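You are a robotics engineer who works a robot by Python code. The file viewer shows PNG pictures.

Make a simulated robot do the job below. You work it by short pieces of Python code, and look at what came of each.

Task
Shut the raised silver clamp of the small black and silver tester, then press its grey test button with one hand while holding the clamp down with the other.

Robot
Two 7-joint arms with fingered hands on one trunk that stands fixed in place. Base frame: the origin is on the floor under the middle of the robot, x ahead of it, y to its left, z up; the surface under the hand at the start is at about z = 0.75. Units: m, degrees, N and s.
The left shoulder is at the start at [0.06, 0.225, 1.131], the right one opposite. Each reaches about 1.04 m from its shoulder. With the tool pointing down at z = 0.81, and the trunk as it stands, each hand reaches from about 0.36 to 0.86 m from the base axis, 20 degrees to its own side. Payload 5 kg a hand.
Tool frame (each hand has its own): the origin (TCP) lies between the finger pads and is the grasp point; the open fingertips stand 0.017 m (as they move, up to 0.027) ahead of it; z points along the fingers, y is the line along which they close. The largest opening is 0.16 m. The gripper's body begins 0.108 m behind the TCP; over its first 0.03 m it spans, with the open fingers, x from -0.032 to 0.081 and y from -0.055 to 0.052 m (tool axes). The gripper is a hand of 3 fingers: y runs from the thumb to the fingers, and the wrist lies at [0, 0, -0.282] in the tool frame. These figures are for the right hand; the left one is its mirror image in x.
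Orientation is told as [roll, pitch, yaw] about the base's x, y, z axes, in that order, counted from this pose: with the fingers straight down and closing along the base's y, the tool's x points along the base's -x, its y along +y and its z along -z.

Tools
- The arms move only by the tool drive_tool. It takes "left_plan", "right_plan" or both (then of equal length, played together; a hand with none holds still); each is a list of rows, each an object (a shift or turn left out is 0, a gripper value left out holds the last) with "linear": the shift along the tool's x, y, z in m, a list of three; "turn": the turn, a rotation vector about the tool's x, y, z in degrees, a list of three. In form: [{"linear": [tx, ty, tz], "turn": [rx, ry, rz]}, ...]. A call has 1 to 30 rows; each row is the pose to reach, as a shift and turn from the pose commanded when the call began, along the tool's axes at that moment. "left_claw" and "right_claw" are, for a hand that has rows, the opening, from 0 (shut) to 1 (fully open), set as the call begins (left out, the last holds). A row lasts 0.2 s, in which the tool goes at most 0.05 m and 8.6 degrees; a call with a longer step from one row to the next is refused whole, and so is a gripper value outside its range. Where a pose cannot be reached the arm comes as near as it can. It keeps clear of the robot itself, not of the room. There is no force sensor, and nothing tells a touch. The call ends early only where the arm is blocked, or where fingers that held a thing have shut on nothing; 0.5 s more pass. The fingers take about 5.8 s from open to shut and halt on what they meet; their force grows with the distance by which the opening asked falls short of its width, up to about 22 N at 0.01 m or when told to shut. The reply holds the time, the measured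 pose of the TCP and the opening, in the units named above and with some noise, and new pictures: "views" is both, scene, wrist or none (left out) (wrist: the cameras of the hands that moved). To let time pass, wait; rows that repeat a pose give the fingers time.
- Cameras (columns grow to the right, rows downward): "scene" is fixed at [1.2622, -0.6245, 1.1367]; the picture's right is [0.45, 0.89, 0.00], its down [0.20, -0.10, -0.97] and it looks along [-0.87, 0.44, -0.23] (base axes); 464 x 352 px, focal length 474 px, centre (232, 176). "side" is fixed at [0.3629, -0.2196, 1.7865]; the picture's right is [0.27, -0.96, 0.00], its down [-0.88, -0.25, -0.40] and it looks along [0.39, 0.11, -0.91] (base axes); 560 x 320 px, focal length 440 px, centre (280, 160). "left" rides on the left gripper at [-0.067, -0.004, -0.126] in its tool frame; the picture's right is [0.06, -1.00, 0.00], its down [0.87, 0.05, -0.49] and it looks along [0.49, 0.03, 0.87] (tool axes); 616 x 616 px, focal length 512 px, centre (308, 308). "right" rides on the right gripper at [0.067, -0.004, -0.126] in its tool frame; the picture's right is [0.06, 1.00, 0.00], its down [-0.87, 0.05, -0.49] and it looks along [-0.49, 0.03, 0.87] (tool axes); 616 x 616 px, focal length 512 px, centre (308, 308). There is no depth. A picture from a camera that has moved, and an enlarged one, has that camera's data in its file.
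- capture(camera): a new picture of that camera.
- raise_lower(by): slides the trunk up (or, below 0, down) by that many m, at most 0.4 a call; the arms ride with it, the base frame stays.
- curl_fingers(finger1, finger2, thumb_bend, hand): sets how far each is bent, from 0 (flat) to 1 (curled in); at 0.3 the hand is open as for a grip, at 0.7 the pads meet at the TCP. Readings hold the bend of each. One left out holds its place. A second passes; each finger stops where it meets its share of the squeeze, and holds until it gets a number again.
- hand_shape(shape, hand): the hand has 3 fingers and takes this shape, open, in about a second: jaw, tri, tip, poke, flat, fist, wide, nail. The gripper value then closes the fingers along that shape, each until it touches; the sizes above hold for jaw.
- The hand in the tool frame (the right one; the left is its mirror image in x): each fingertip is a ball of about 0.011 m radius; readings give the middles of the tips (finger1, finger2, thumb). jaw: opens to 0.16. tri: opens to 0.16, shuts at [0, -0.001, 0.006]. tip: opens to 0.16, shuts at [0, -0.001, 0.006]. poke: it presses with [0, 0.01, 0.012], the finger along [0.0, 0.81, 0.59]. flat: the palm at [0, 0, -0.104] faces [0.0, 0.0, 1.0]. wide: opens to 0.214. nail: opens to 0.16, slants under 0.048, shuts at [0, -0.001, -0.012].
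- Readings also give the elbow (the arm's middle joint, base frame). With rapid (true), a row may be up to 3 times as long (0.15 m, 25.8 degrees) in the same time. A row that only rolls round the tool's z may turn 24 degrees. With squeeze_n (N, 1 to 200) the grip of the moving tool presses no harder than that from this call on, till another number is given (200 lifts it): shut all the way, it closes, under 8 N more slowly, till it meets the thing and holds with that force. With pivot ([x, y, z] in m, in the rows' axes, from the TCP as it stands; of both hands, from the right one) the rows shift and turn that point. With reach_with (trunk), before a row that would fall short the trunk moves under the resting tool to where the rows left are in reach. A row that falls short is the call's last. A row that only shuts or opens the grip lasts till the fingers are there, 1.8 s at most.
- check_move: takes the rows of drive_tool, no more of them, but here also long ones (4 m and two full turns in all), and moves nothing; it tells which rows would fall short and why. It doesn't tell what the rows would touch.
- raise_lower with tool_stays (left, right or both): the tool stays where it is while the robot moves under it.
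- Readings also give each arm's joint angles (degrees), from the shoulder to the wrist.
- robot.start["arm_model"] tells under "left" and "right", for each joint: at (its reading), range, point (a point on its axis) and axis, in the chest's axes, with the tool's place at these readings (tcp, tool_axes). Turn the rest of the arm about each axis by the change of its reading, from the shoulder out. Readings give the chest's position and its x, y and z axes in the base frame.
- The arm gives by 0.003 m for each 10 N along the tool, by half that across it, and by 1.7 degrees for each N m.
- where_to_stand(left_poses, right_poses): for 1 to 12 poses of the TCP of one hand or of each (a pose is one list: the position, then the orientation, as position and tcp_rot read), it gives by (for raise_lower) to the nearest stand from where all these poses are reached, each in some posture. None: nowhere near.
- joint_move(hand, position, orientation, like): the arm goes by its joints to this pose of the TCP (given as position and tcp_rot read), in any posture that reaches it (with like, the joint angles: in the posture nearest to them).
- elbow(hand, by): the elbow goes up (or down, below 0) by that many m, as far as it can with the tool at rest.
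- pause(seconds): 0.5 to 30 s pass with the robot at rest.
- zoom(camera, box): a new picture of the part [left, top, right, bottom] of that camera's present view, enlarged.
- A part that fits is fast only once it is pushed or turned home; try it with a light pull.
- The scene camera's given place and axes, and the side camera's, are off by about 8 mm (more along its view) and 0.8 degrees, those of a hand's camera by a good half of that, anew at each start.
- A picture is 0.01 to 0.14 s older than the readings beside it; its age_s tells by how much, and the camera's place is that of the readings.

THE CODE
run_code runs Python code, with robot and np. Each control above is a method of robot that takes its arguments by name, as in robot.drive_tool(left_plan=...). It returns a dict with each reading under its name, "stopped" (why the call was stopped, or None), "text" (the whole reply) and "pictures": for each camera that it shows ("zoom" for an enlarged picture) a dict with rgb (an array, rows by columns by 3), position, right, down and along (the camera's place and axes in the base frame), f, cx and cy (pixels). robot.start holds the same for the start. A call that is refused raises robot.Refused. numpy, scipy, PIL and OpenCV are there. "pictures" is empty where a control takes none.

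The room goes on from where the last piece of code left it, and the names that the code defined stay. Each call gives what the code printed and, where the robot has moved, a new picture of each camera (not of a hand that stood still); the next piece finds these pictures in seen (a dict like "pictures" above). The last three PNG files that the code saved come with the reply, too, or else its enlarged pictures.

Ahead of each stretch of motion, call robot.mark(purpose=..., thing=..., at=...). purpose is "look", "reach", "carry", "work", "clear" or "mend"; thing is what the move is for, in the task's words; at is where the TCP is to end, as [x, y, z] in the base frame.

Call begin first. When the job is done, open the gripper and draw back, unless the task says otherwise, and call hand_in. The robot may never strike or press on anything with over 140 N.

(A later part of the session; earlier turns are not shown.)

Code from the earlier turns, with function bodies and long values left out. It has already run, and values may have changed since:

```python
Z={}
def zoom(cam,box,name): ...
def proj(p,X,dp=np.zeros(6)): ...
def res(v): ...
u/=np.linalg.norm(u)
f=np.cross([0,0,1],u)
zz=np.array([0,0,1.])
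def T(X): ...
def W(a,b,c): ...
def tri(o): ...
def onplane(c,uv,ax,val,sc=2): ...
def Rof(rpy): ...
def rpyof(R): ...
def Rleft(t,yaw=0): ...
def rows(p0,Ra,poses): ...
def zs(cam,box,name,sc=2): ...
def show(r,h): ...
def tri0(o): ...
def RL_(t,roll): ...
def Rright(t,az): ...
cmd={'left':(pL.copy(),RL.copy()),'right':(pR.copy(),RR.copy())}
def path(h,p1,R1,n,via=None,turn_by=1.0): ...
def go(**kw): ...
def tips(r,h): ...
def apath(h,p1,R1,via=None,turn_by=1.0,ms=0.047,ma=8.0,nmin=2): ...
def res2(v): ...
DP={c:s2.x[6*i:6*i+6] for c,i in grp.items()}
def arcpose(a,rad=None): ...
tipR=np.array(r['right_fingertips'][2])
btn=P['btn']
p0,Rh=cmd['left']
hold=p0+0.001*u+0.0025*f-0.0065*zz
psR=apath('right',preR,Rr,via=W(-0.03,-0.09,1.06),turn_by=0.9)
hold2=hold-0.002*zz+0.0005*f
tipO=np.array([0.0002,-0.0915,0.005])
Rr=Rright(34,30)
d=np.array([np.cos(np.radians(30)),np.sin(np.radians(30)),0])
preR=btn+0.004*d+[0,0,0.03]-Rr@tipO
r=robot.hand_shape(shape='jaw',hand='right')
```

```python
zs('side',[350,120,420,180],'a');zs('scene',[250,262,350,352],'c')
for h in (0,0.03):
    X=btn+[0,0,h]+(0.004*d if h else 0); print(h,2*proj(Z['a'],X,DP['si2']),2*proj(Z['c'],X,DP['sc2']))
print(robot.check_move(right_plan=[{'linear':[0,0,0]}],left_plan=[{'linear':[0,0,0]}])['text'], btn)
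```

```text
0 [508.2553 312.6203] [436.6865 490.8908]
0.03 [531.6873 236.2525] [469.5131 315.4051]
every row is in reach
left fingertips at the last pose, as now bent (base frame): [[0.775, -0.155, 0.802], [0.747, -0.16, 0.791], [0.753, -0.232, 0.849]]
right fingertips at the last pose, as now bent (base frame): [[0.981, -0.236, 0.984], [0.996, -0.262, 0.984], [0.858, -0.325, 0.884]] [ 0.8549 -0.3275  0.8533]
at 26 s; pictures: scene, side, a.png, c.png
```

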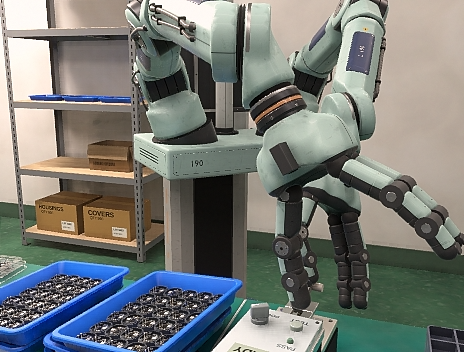

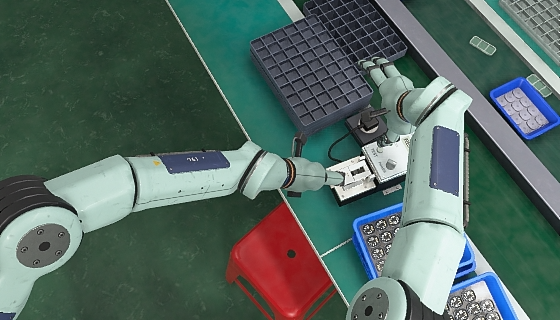

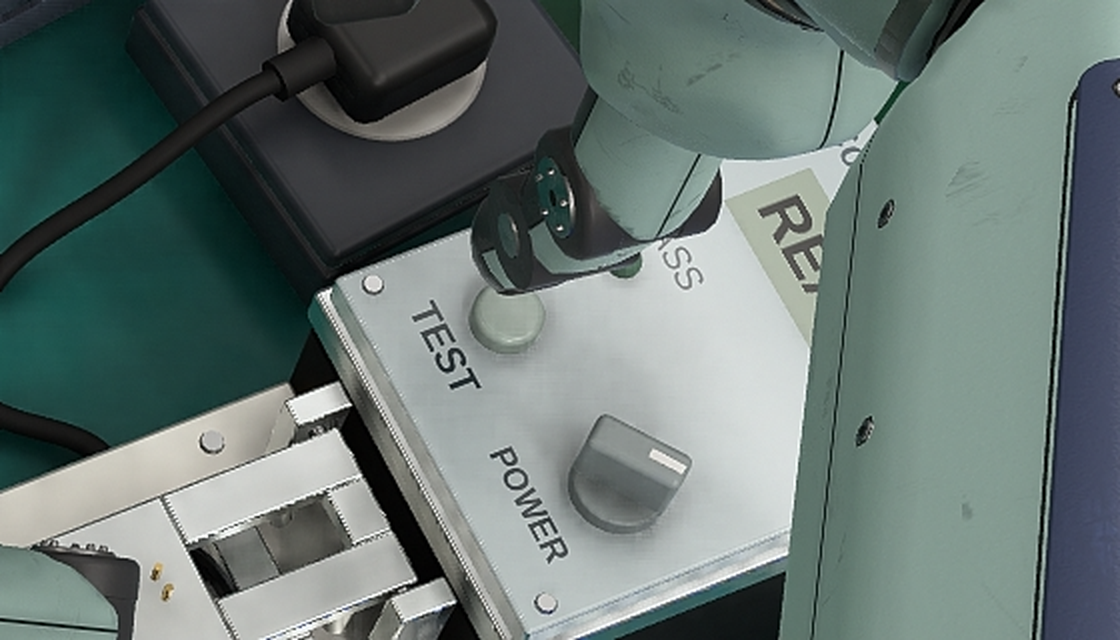

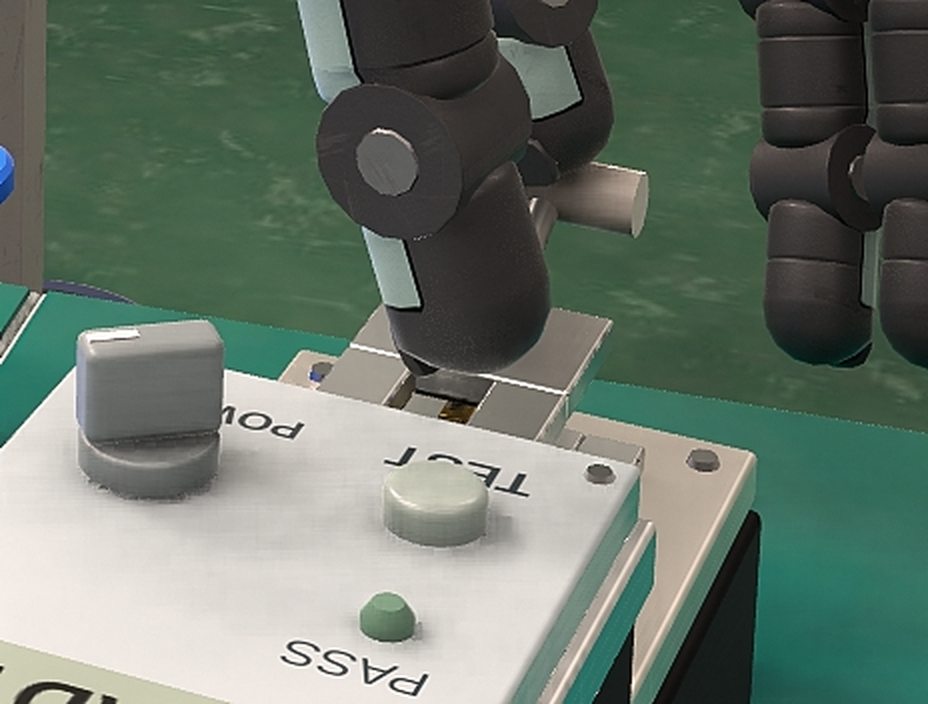

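```python
def bp(h): return (btn+0.004*d+np.array([0,0,h])-Rr@tipO,Rr)
hs=[0.027,0.022,0.017,0.013,0.010,0.0075,0.006]
hold3=hold2-0.002*zz+0.001*f+0.0005*u
lp=path('left',hold3,Rh,3); lp+=[lp[-1]]*(len(hs)-3)
robot.mark(purpose='work',thing='grey test button',at=[float(x) for x in bp(hs[-1])[0]])
r=go(left=lp,right=[bp(h) for h in hs])
print(tips(r,'left'));print(tips(r,'right'),T(btn))
zs('side',[320,120,430,210],'a');zs('scene',[225,252,350,352],'c');
```

```text
stopped None
clock 28.4
left_position [0.7547, -0.2318, 0.8505]
left_tcp_rot [-34.8, -21.9, 10.0]
left_width 0.08
left_shape fingers
left_bend [0.3, 0.3, 0.74]
left_fingertips [[-0.0148, 0.0916, 0.0057], [0.0148, 0.0918, 0.0058], [-0.0005, -0.0028, -0.0019]]
left_joint angles [-22.0, 72.2, 5.6, 70.1, -16.7, 12.7, 120.5]
left_elbow [0.427, 0.1097, 1.2623]
chest position [-0.0003, 0.0, 1.1306]
cmd [ 0.7535 -0.2302  0.8468] [-34.5027 -21.6347   9.8437]
stopped None
clock 28.4
right_position [0.9195, -0.289, 0.9191]
right_tcp_rot [33.4, -0.3, -59.9]
right_width 0.1585
right_shape jaw
right_bend [0.3, 0.3, 0.31]
right_fingertips [[0.0151, 0.0905, 0.0056], [-0.0154, 0.0903, 0.0062], [-0.0005, -0.0899, 0.0051]]
right_joint angles [13.9, 67.1, 13.3, 38.2, -26.0, 54.7, -55.9]
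right_elbow [0.4362, -0.3455, 1.2166]
chest position [-0.0003, 0.0, 1.1306]
cmd [ 0.9218 -0.2891  0.9146] [ 34.   0. -60.]
[[0.0669 0.1274 0.8032]
 [0.0427 0.1403 0.792 ]
 [0.001  0.0796 0.8536]]
[[ 0.1767 -0.062   0.9642]
 [ 0.1726 -0.0922  0.9637]
 [ 0.025  -0.0571  0.8654]] [ 0.0221 -0.0568  0.8533]
at 28 s; pictures: scene, right, side, a.png, c.png
```

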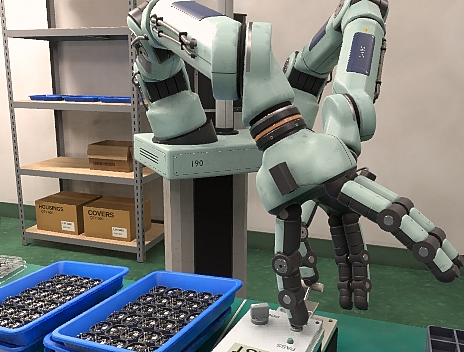

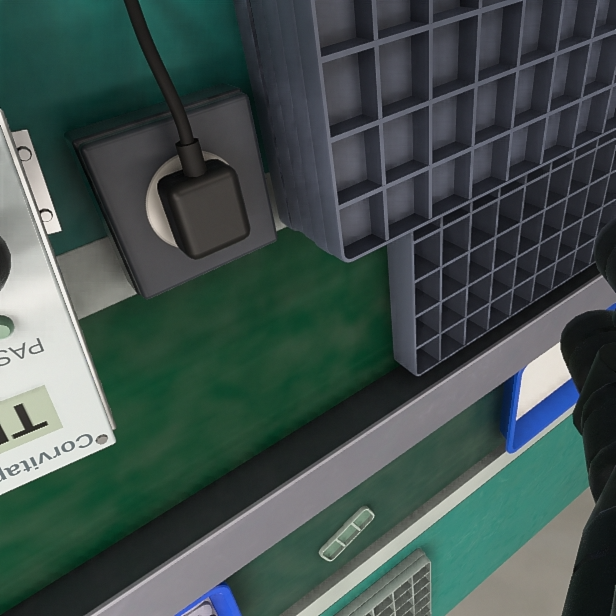

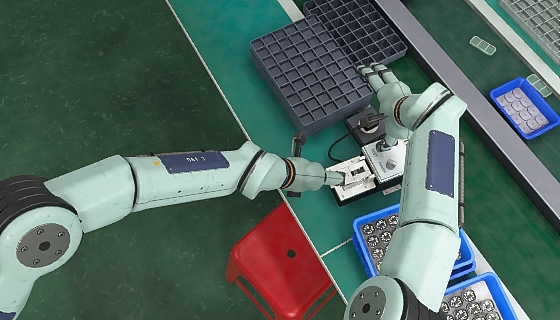

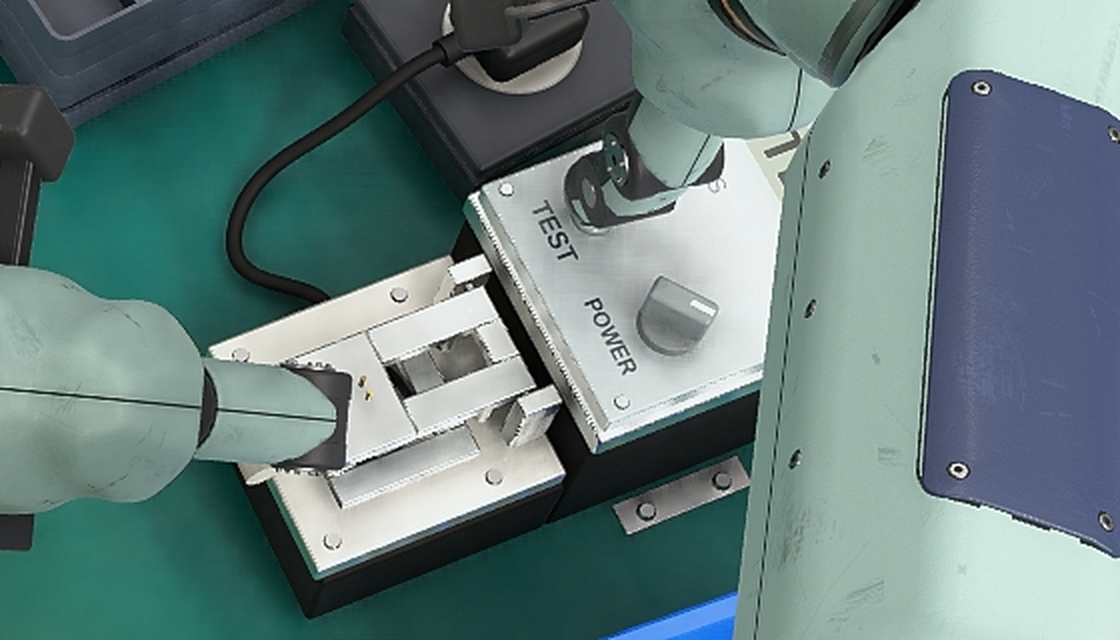

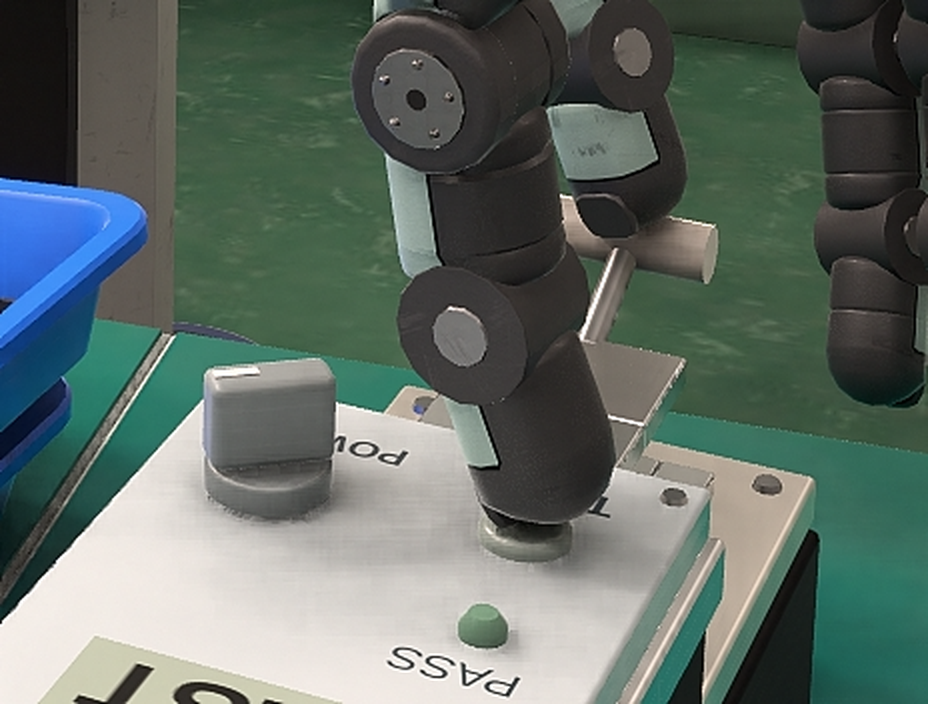

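```python
r=robot.pause(seconds=1.5)
print(r['clock'],tips(r,'left')[2],tips(r,'right')[2])
zs('scene',[225,252,350,352],'c');
```

```text
29.9 [-0.0012  0.0797  0.8535] [ 0.0247 -0.0566  0.8639]
at 30 s; pictures: scene, left, side, c.png
```

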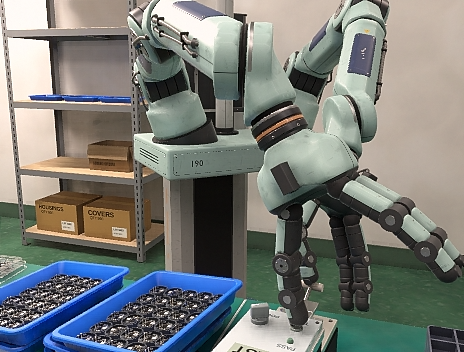

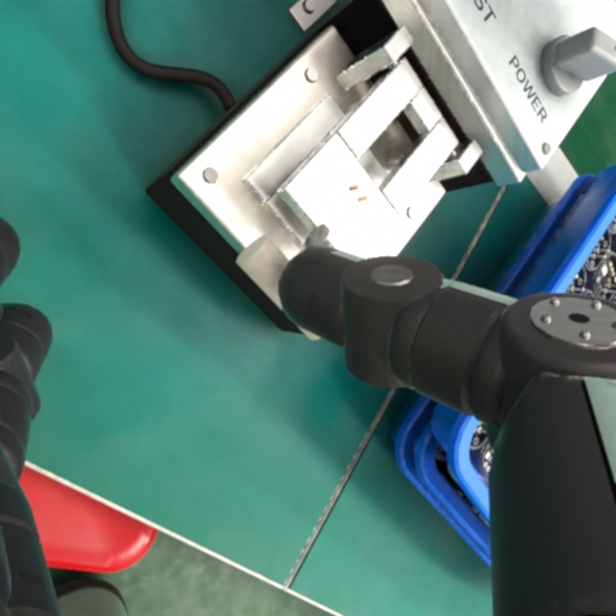

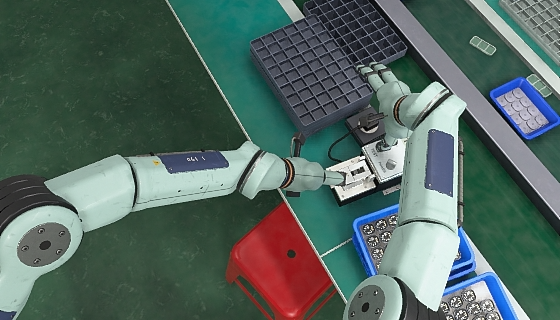

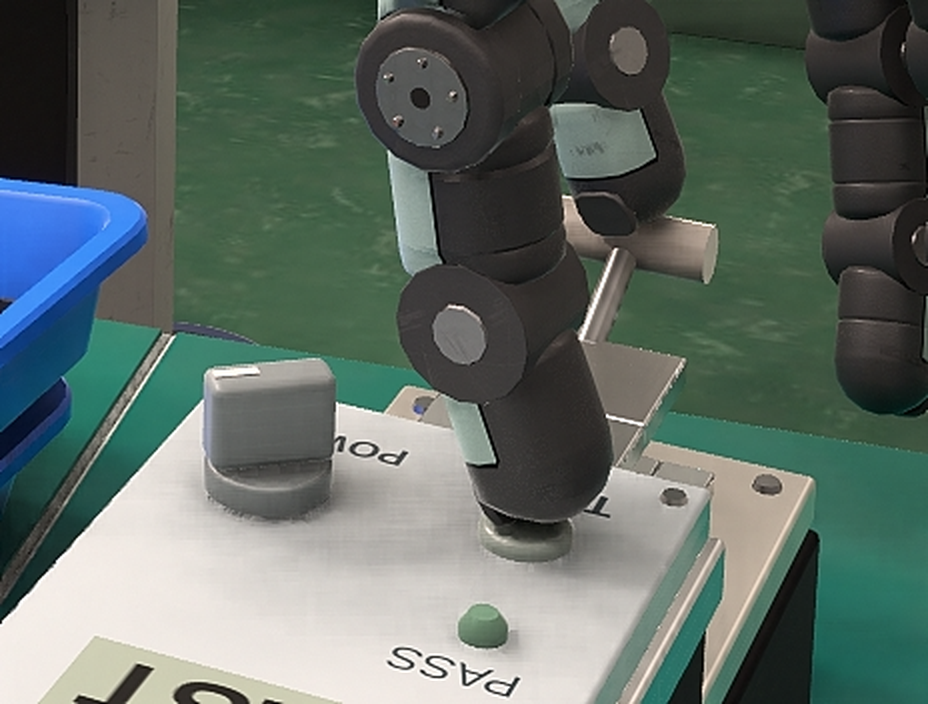

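```python
r=robot.pause(seconds=1.5)
print(r['clock'],tips(r,'left')[2],tips(r,'right')[2])
zs('scene',[225,252,350,352],'c');
```

```text
31.4 [-0.0006  0.0789  0.8524] [ 0.0235 -0.0554  0.8627]
at 31 s; pictures: scene, side, c.png
```

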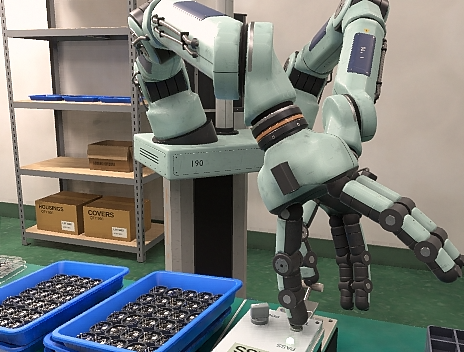

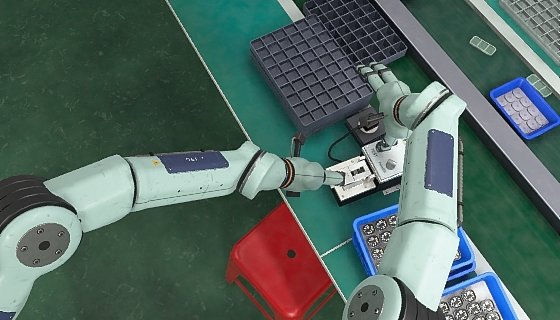

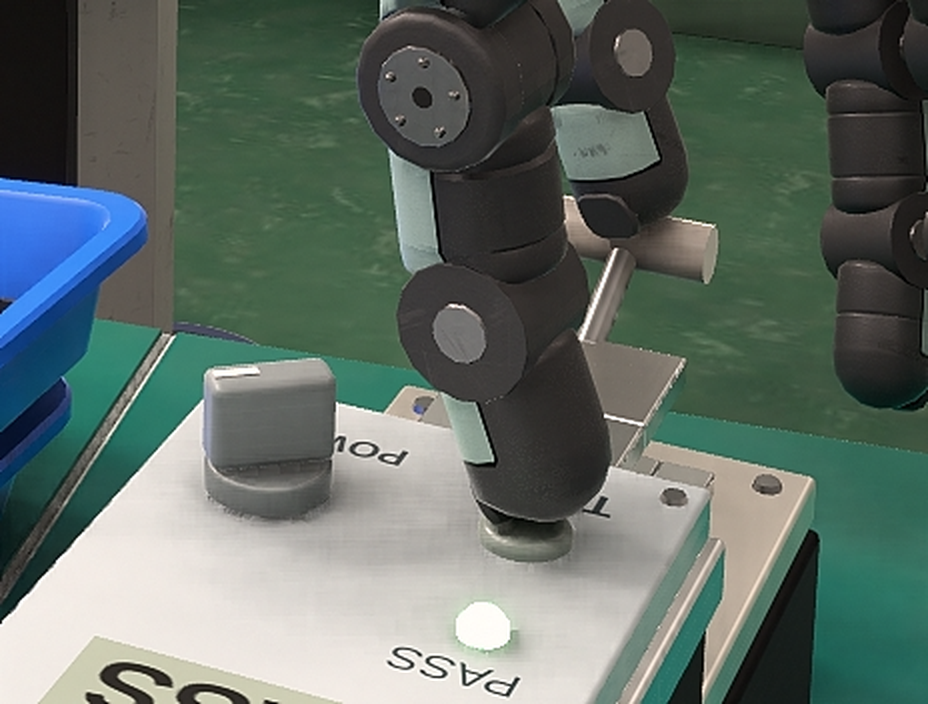

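```python
pr,_=cmd['right']; pl,_=cmd['left']
endR=pr-0.15*d+0.13*zz-0.02*f; endL=pl+0.09*f+0.13*zz-0.02*u
rp=path('right',endR,Rr,12,via=pr+0.09*zz-0.005*d)
lp=[cmd['left']]*4+path('left',endL,Rh,8,via=pl+0.08*zz)
print(robot.check_move(left_plan=rows(*cmd['left'],lp),right_plan=rows(*cmd['right'],rp))['text'])
robot.mark(purpose='clear',thing='grey test button and silver clamp',at=[float(x) for x in endR])
r=go(left=lp,right=rp)
zs('side',[310,115,450,220],'a');zs('scene',[225,252,350,352],'c');
```

```text
every row is in reach
left fingertips at the last pose, as now bent (base frame): [[0.703, -0.095, 0.93], [0.676, -0.1, 0.919], [0.681, -0.175, 0.98]]
right fingertips at the last pose, as now bent (base frame): [[0.864, -0.326, 1.091], [0.879, -0.352, 1.091], [0.739, -0.417, 0.99]]
stopped None
clock 34.2
left_position [0.6819, -0.1706, 0.9764]
left_tcp_rot [-34.5, -21.8, 10.0]
left_width 0.0786
left_shape fingers
left_bend [0.3, 0.3, 0.75]
left_fingertips [[-0.0148, 0.0916, 0.0057], [0.0148, 0.0918, 0.0058], [-0.0004, -0.0009, -0.0014]]
left_joint angles [-24.0, 49.5, 4.3, 94.2, -16.6, 11.3, 124.9]
left_elbow [0.3578, 0.1734, 1.3984]
chest position [-0.0011, 0.0006, 1.1318]
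cmd [ 0.6823 -0.1717  0.9768] [-34.5027 -21.6347   9.8437]
stopped None
clock 34.2
right_position [0.8028, -0.3786, 1.0472]
right_tcp_rot [34.0, -0.3, -59.8]
right_width 0.1593
right_shape jaw
right_bend [0.3, 0.3, 0.3]
right_fingertips [[0.0151, 0.0905, 0.0056], [-0.0154, 0.0903, 0.0062], [-0.0004, -0.0925, 0.0048]]
right_joint angles [26.5, 39.6, 19.9, 69.5, -23.5, 51.4, -57.8]
right_elbow [0.3195, -0.4317, 1.359]
chest position [-0.0011, 0.0006, 1.1318]
cmd [ 0.8042 -0.3799  1.0446] [ 34.   0. -60.]
at 34 s; pictures: scene, right, left, side, a.png, c.png
```

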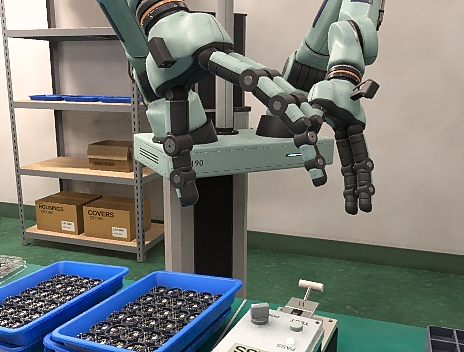

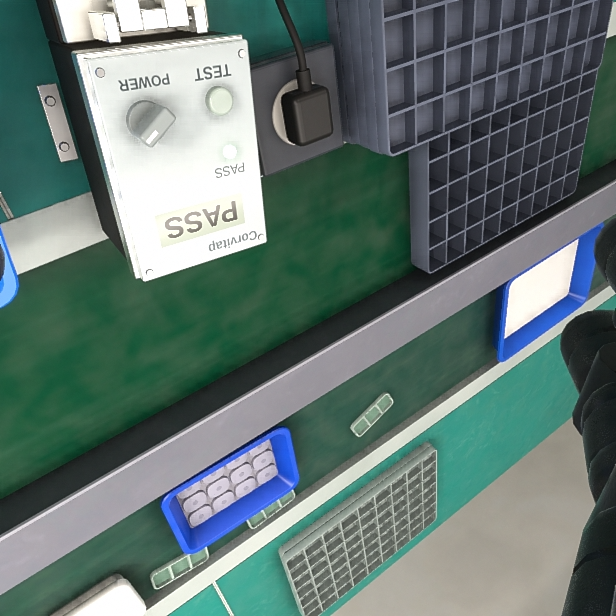

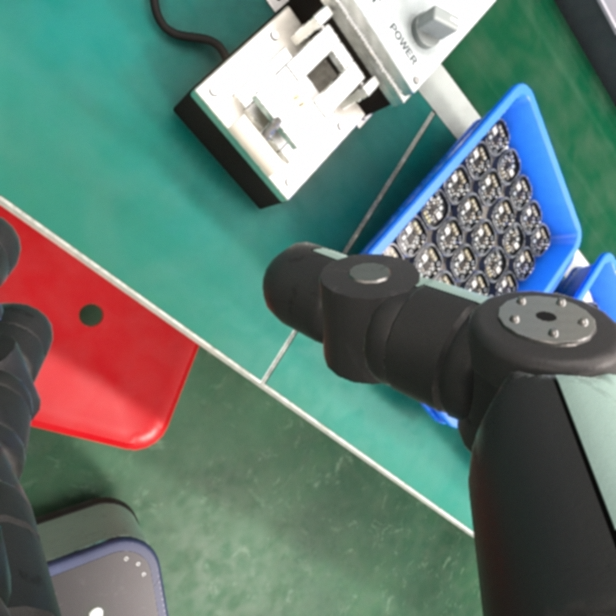

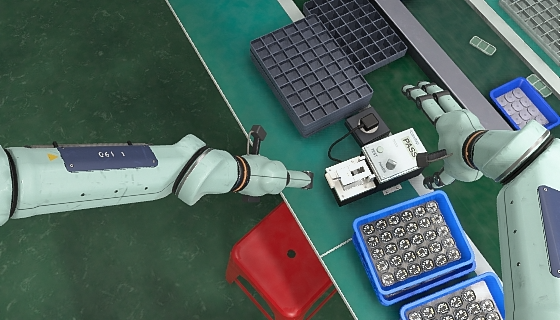

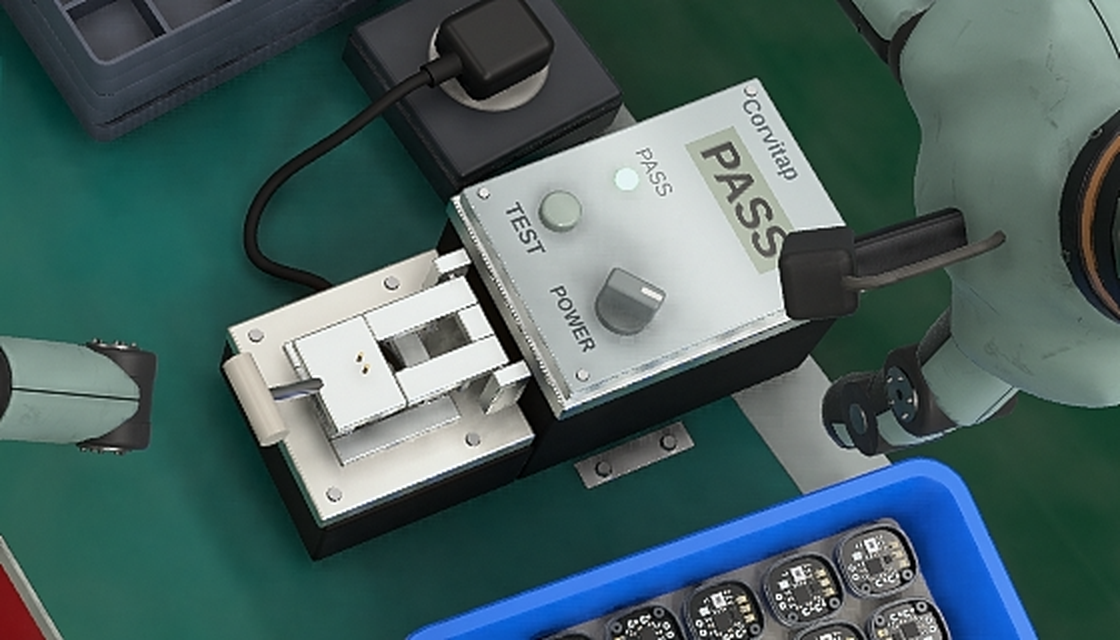

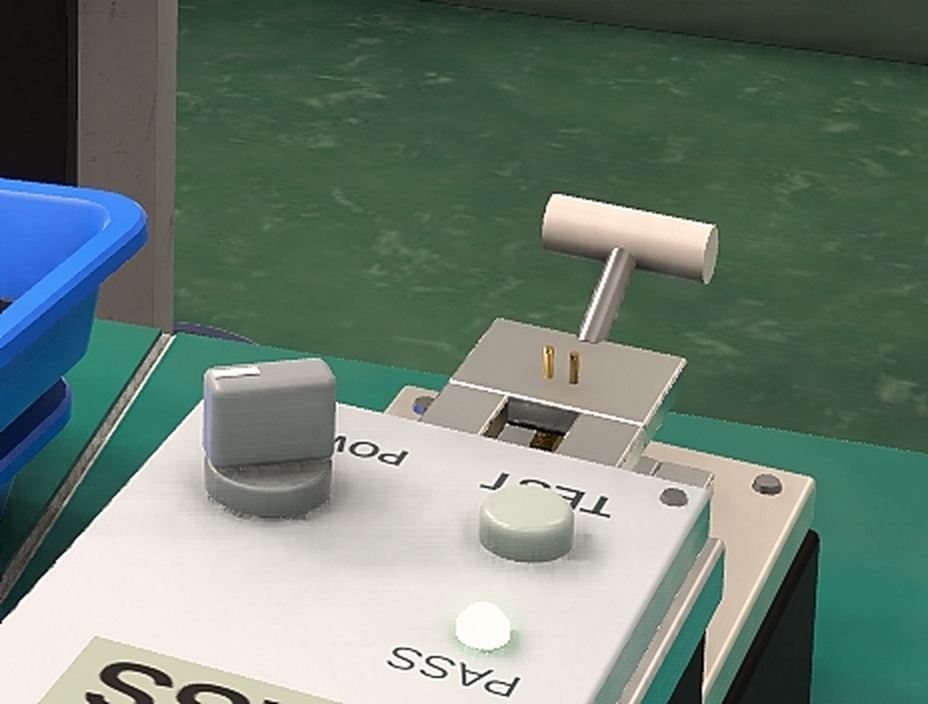

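```python
robot.mark(purpose='clear',thing='silver clamp',at=[float(x) for x in endL])
r=robot.hand_shape(shape='jaw',hand='left'); show(r,'left')
zs('side',[310,115,450,220],'a');
```

```text
stopped None
clock 35.1
left_position [0.6821, -0.1708, 0.976]
left_tcp_rot [-34.5, -21.7, 10.0]
left_width 0.1137
left_shape jaw
left_bend [0.4, 0.4, 0.43]
left_fingertips [[-0.0153, 0.0713, 0.0073], [0.0148, 0.0706, 0.0068], [-0.0003, -0.0724, 0.0047]]
left_joint angles [-23.9, 49.5, 4.4, 94.1, -16.7, 11.4, 124.9]
left_elbow [0.36, 0.1772, 1.3949]
chest position [-0.0011, 0.0005, 1.1318]
at 35 s; pictures: scene, left, side, a.png
```

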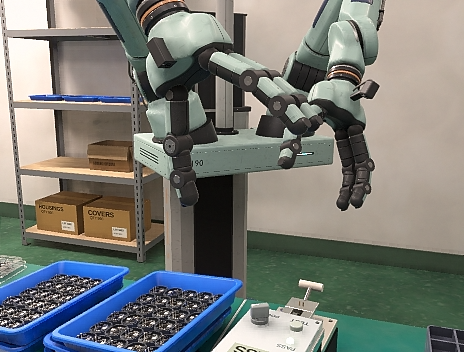

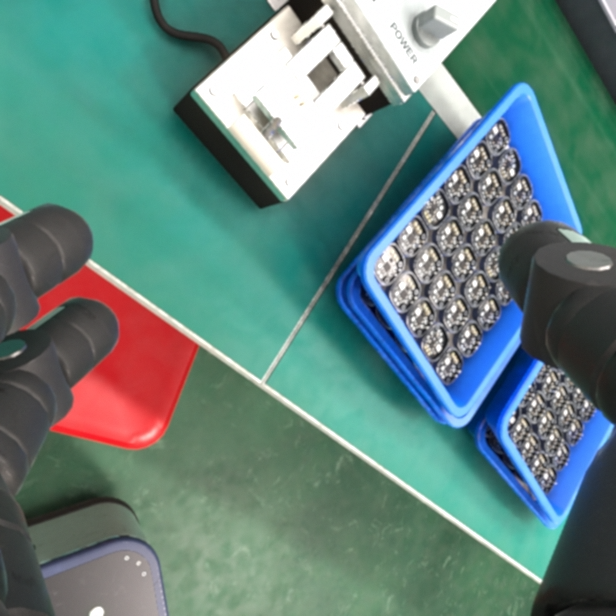

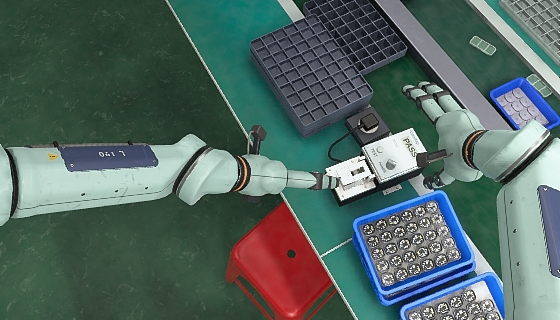

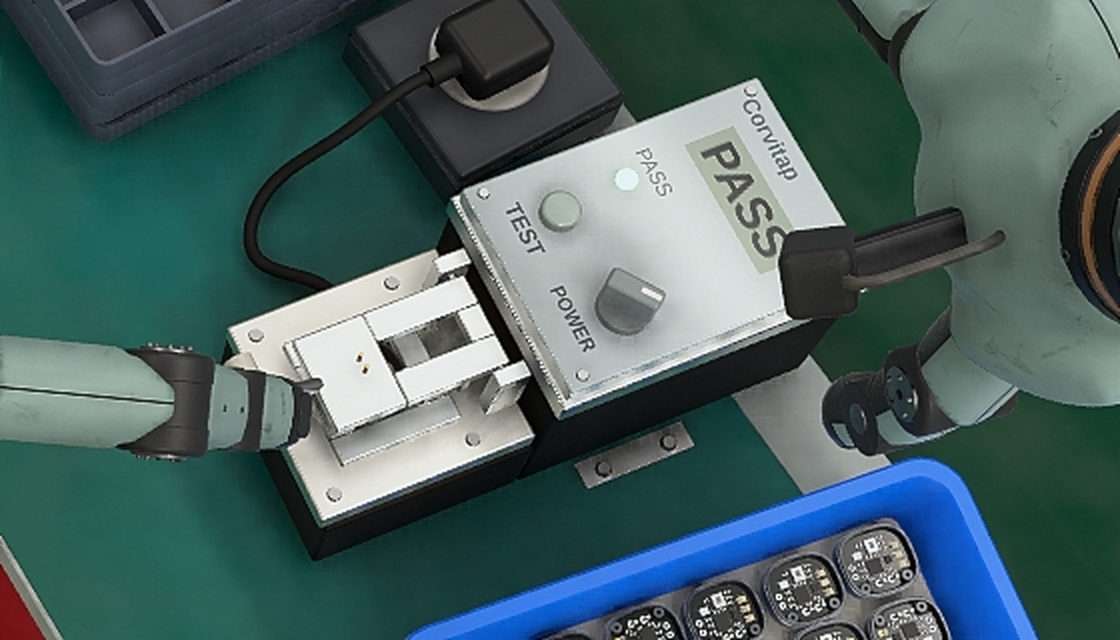

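Request:
hand_in()

```text
Handed in.
```

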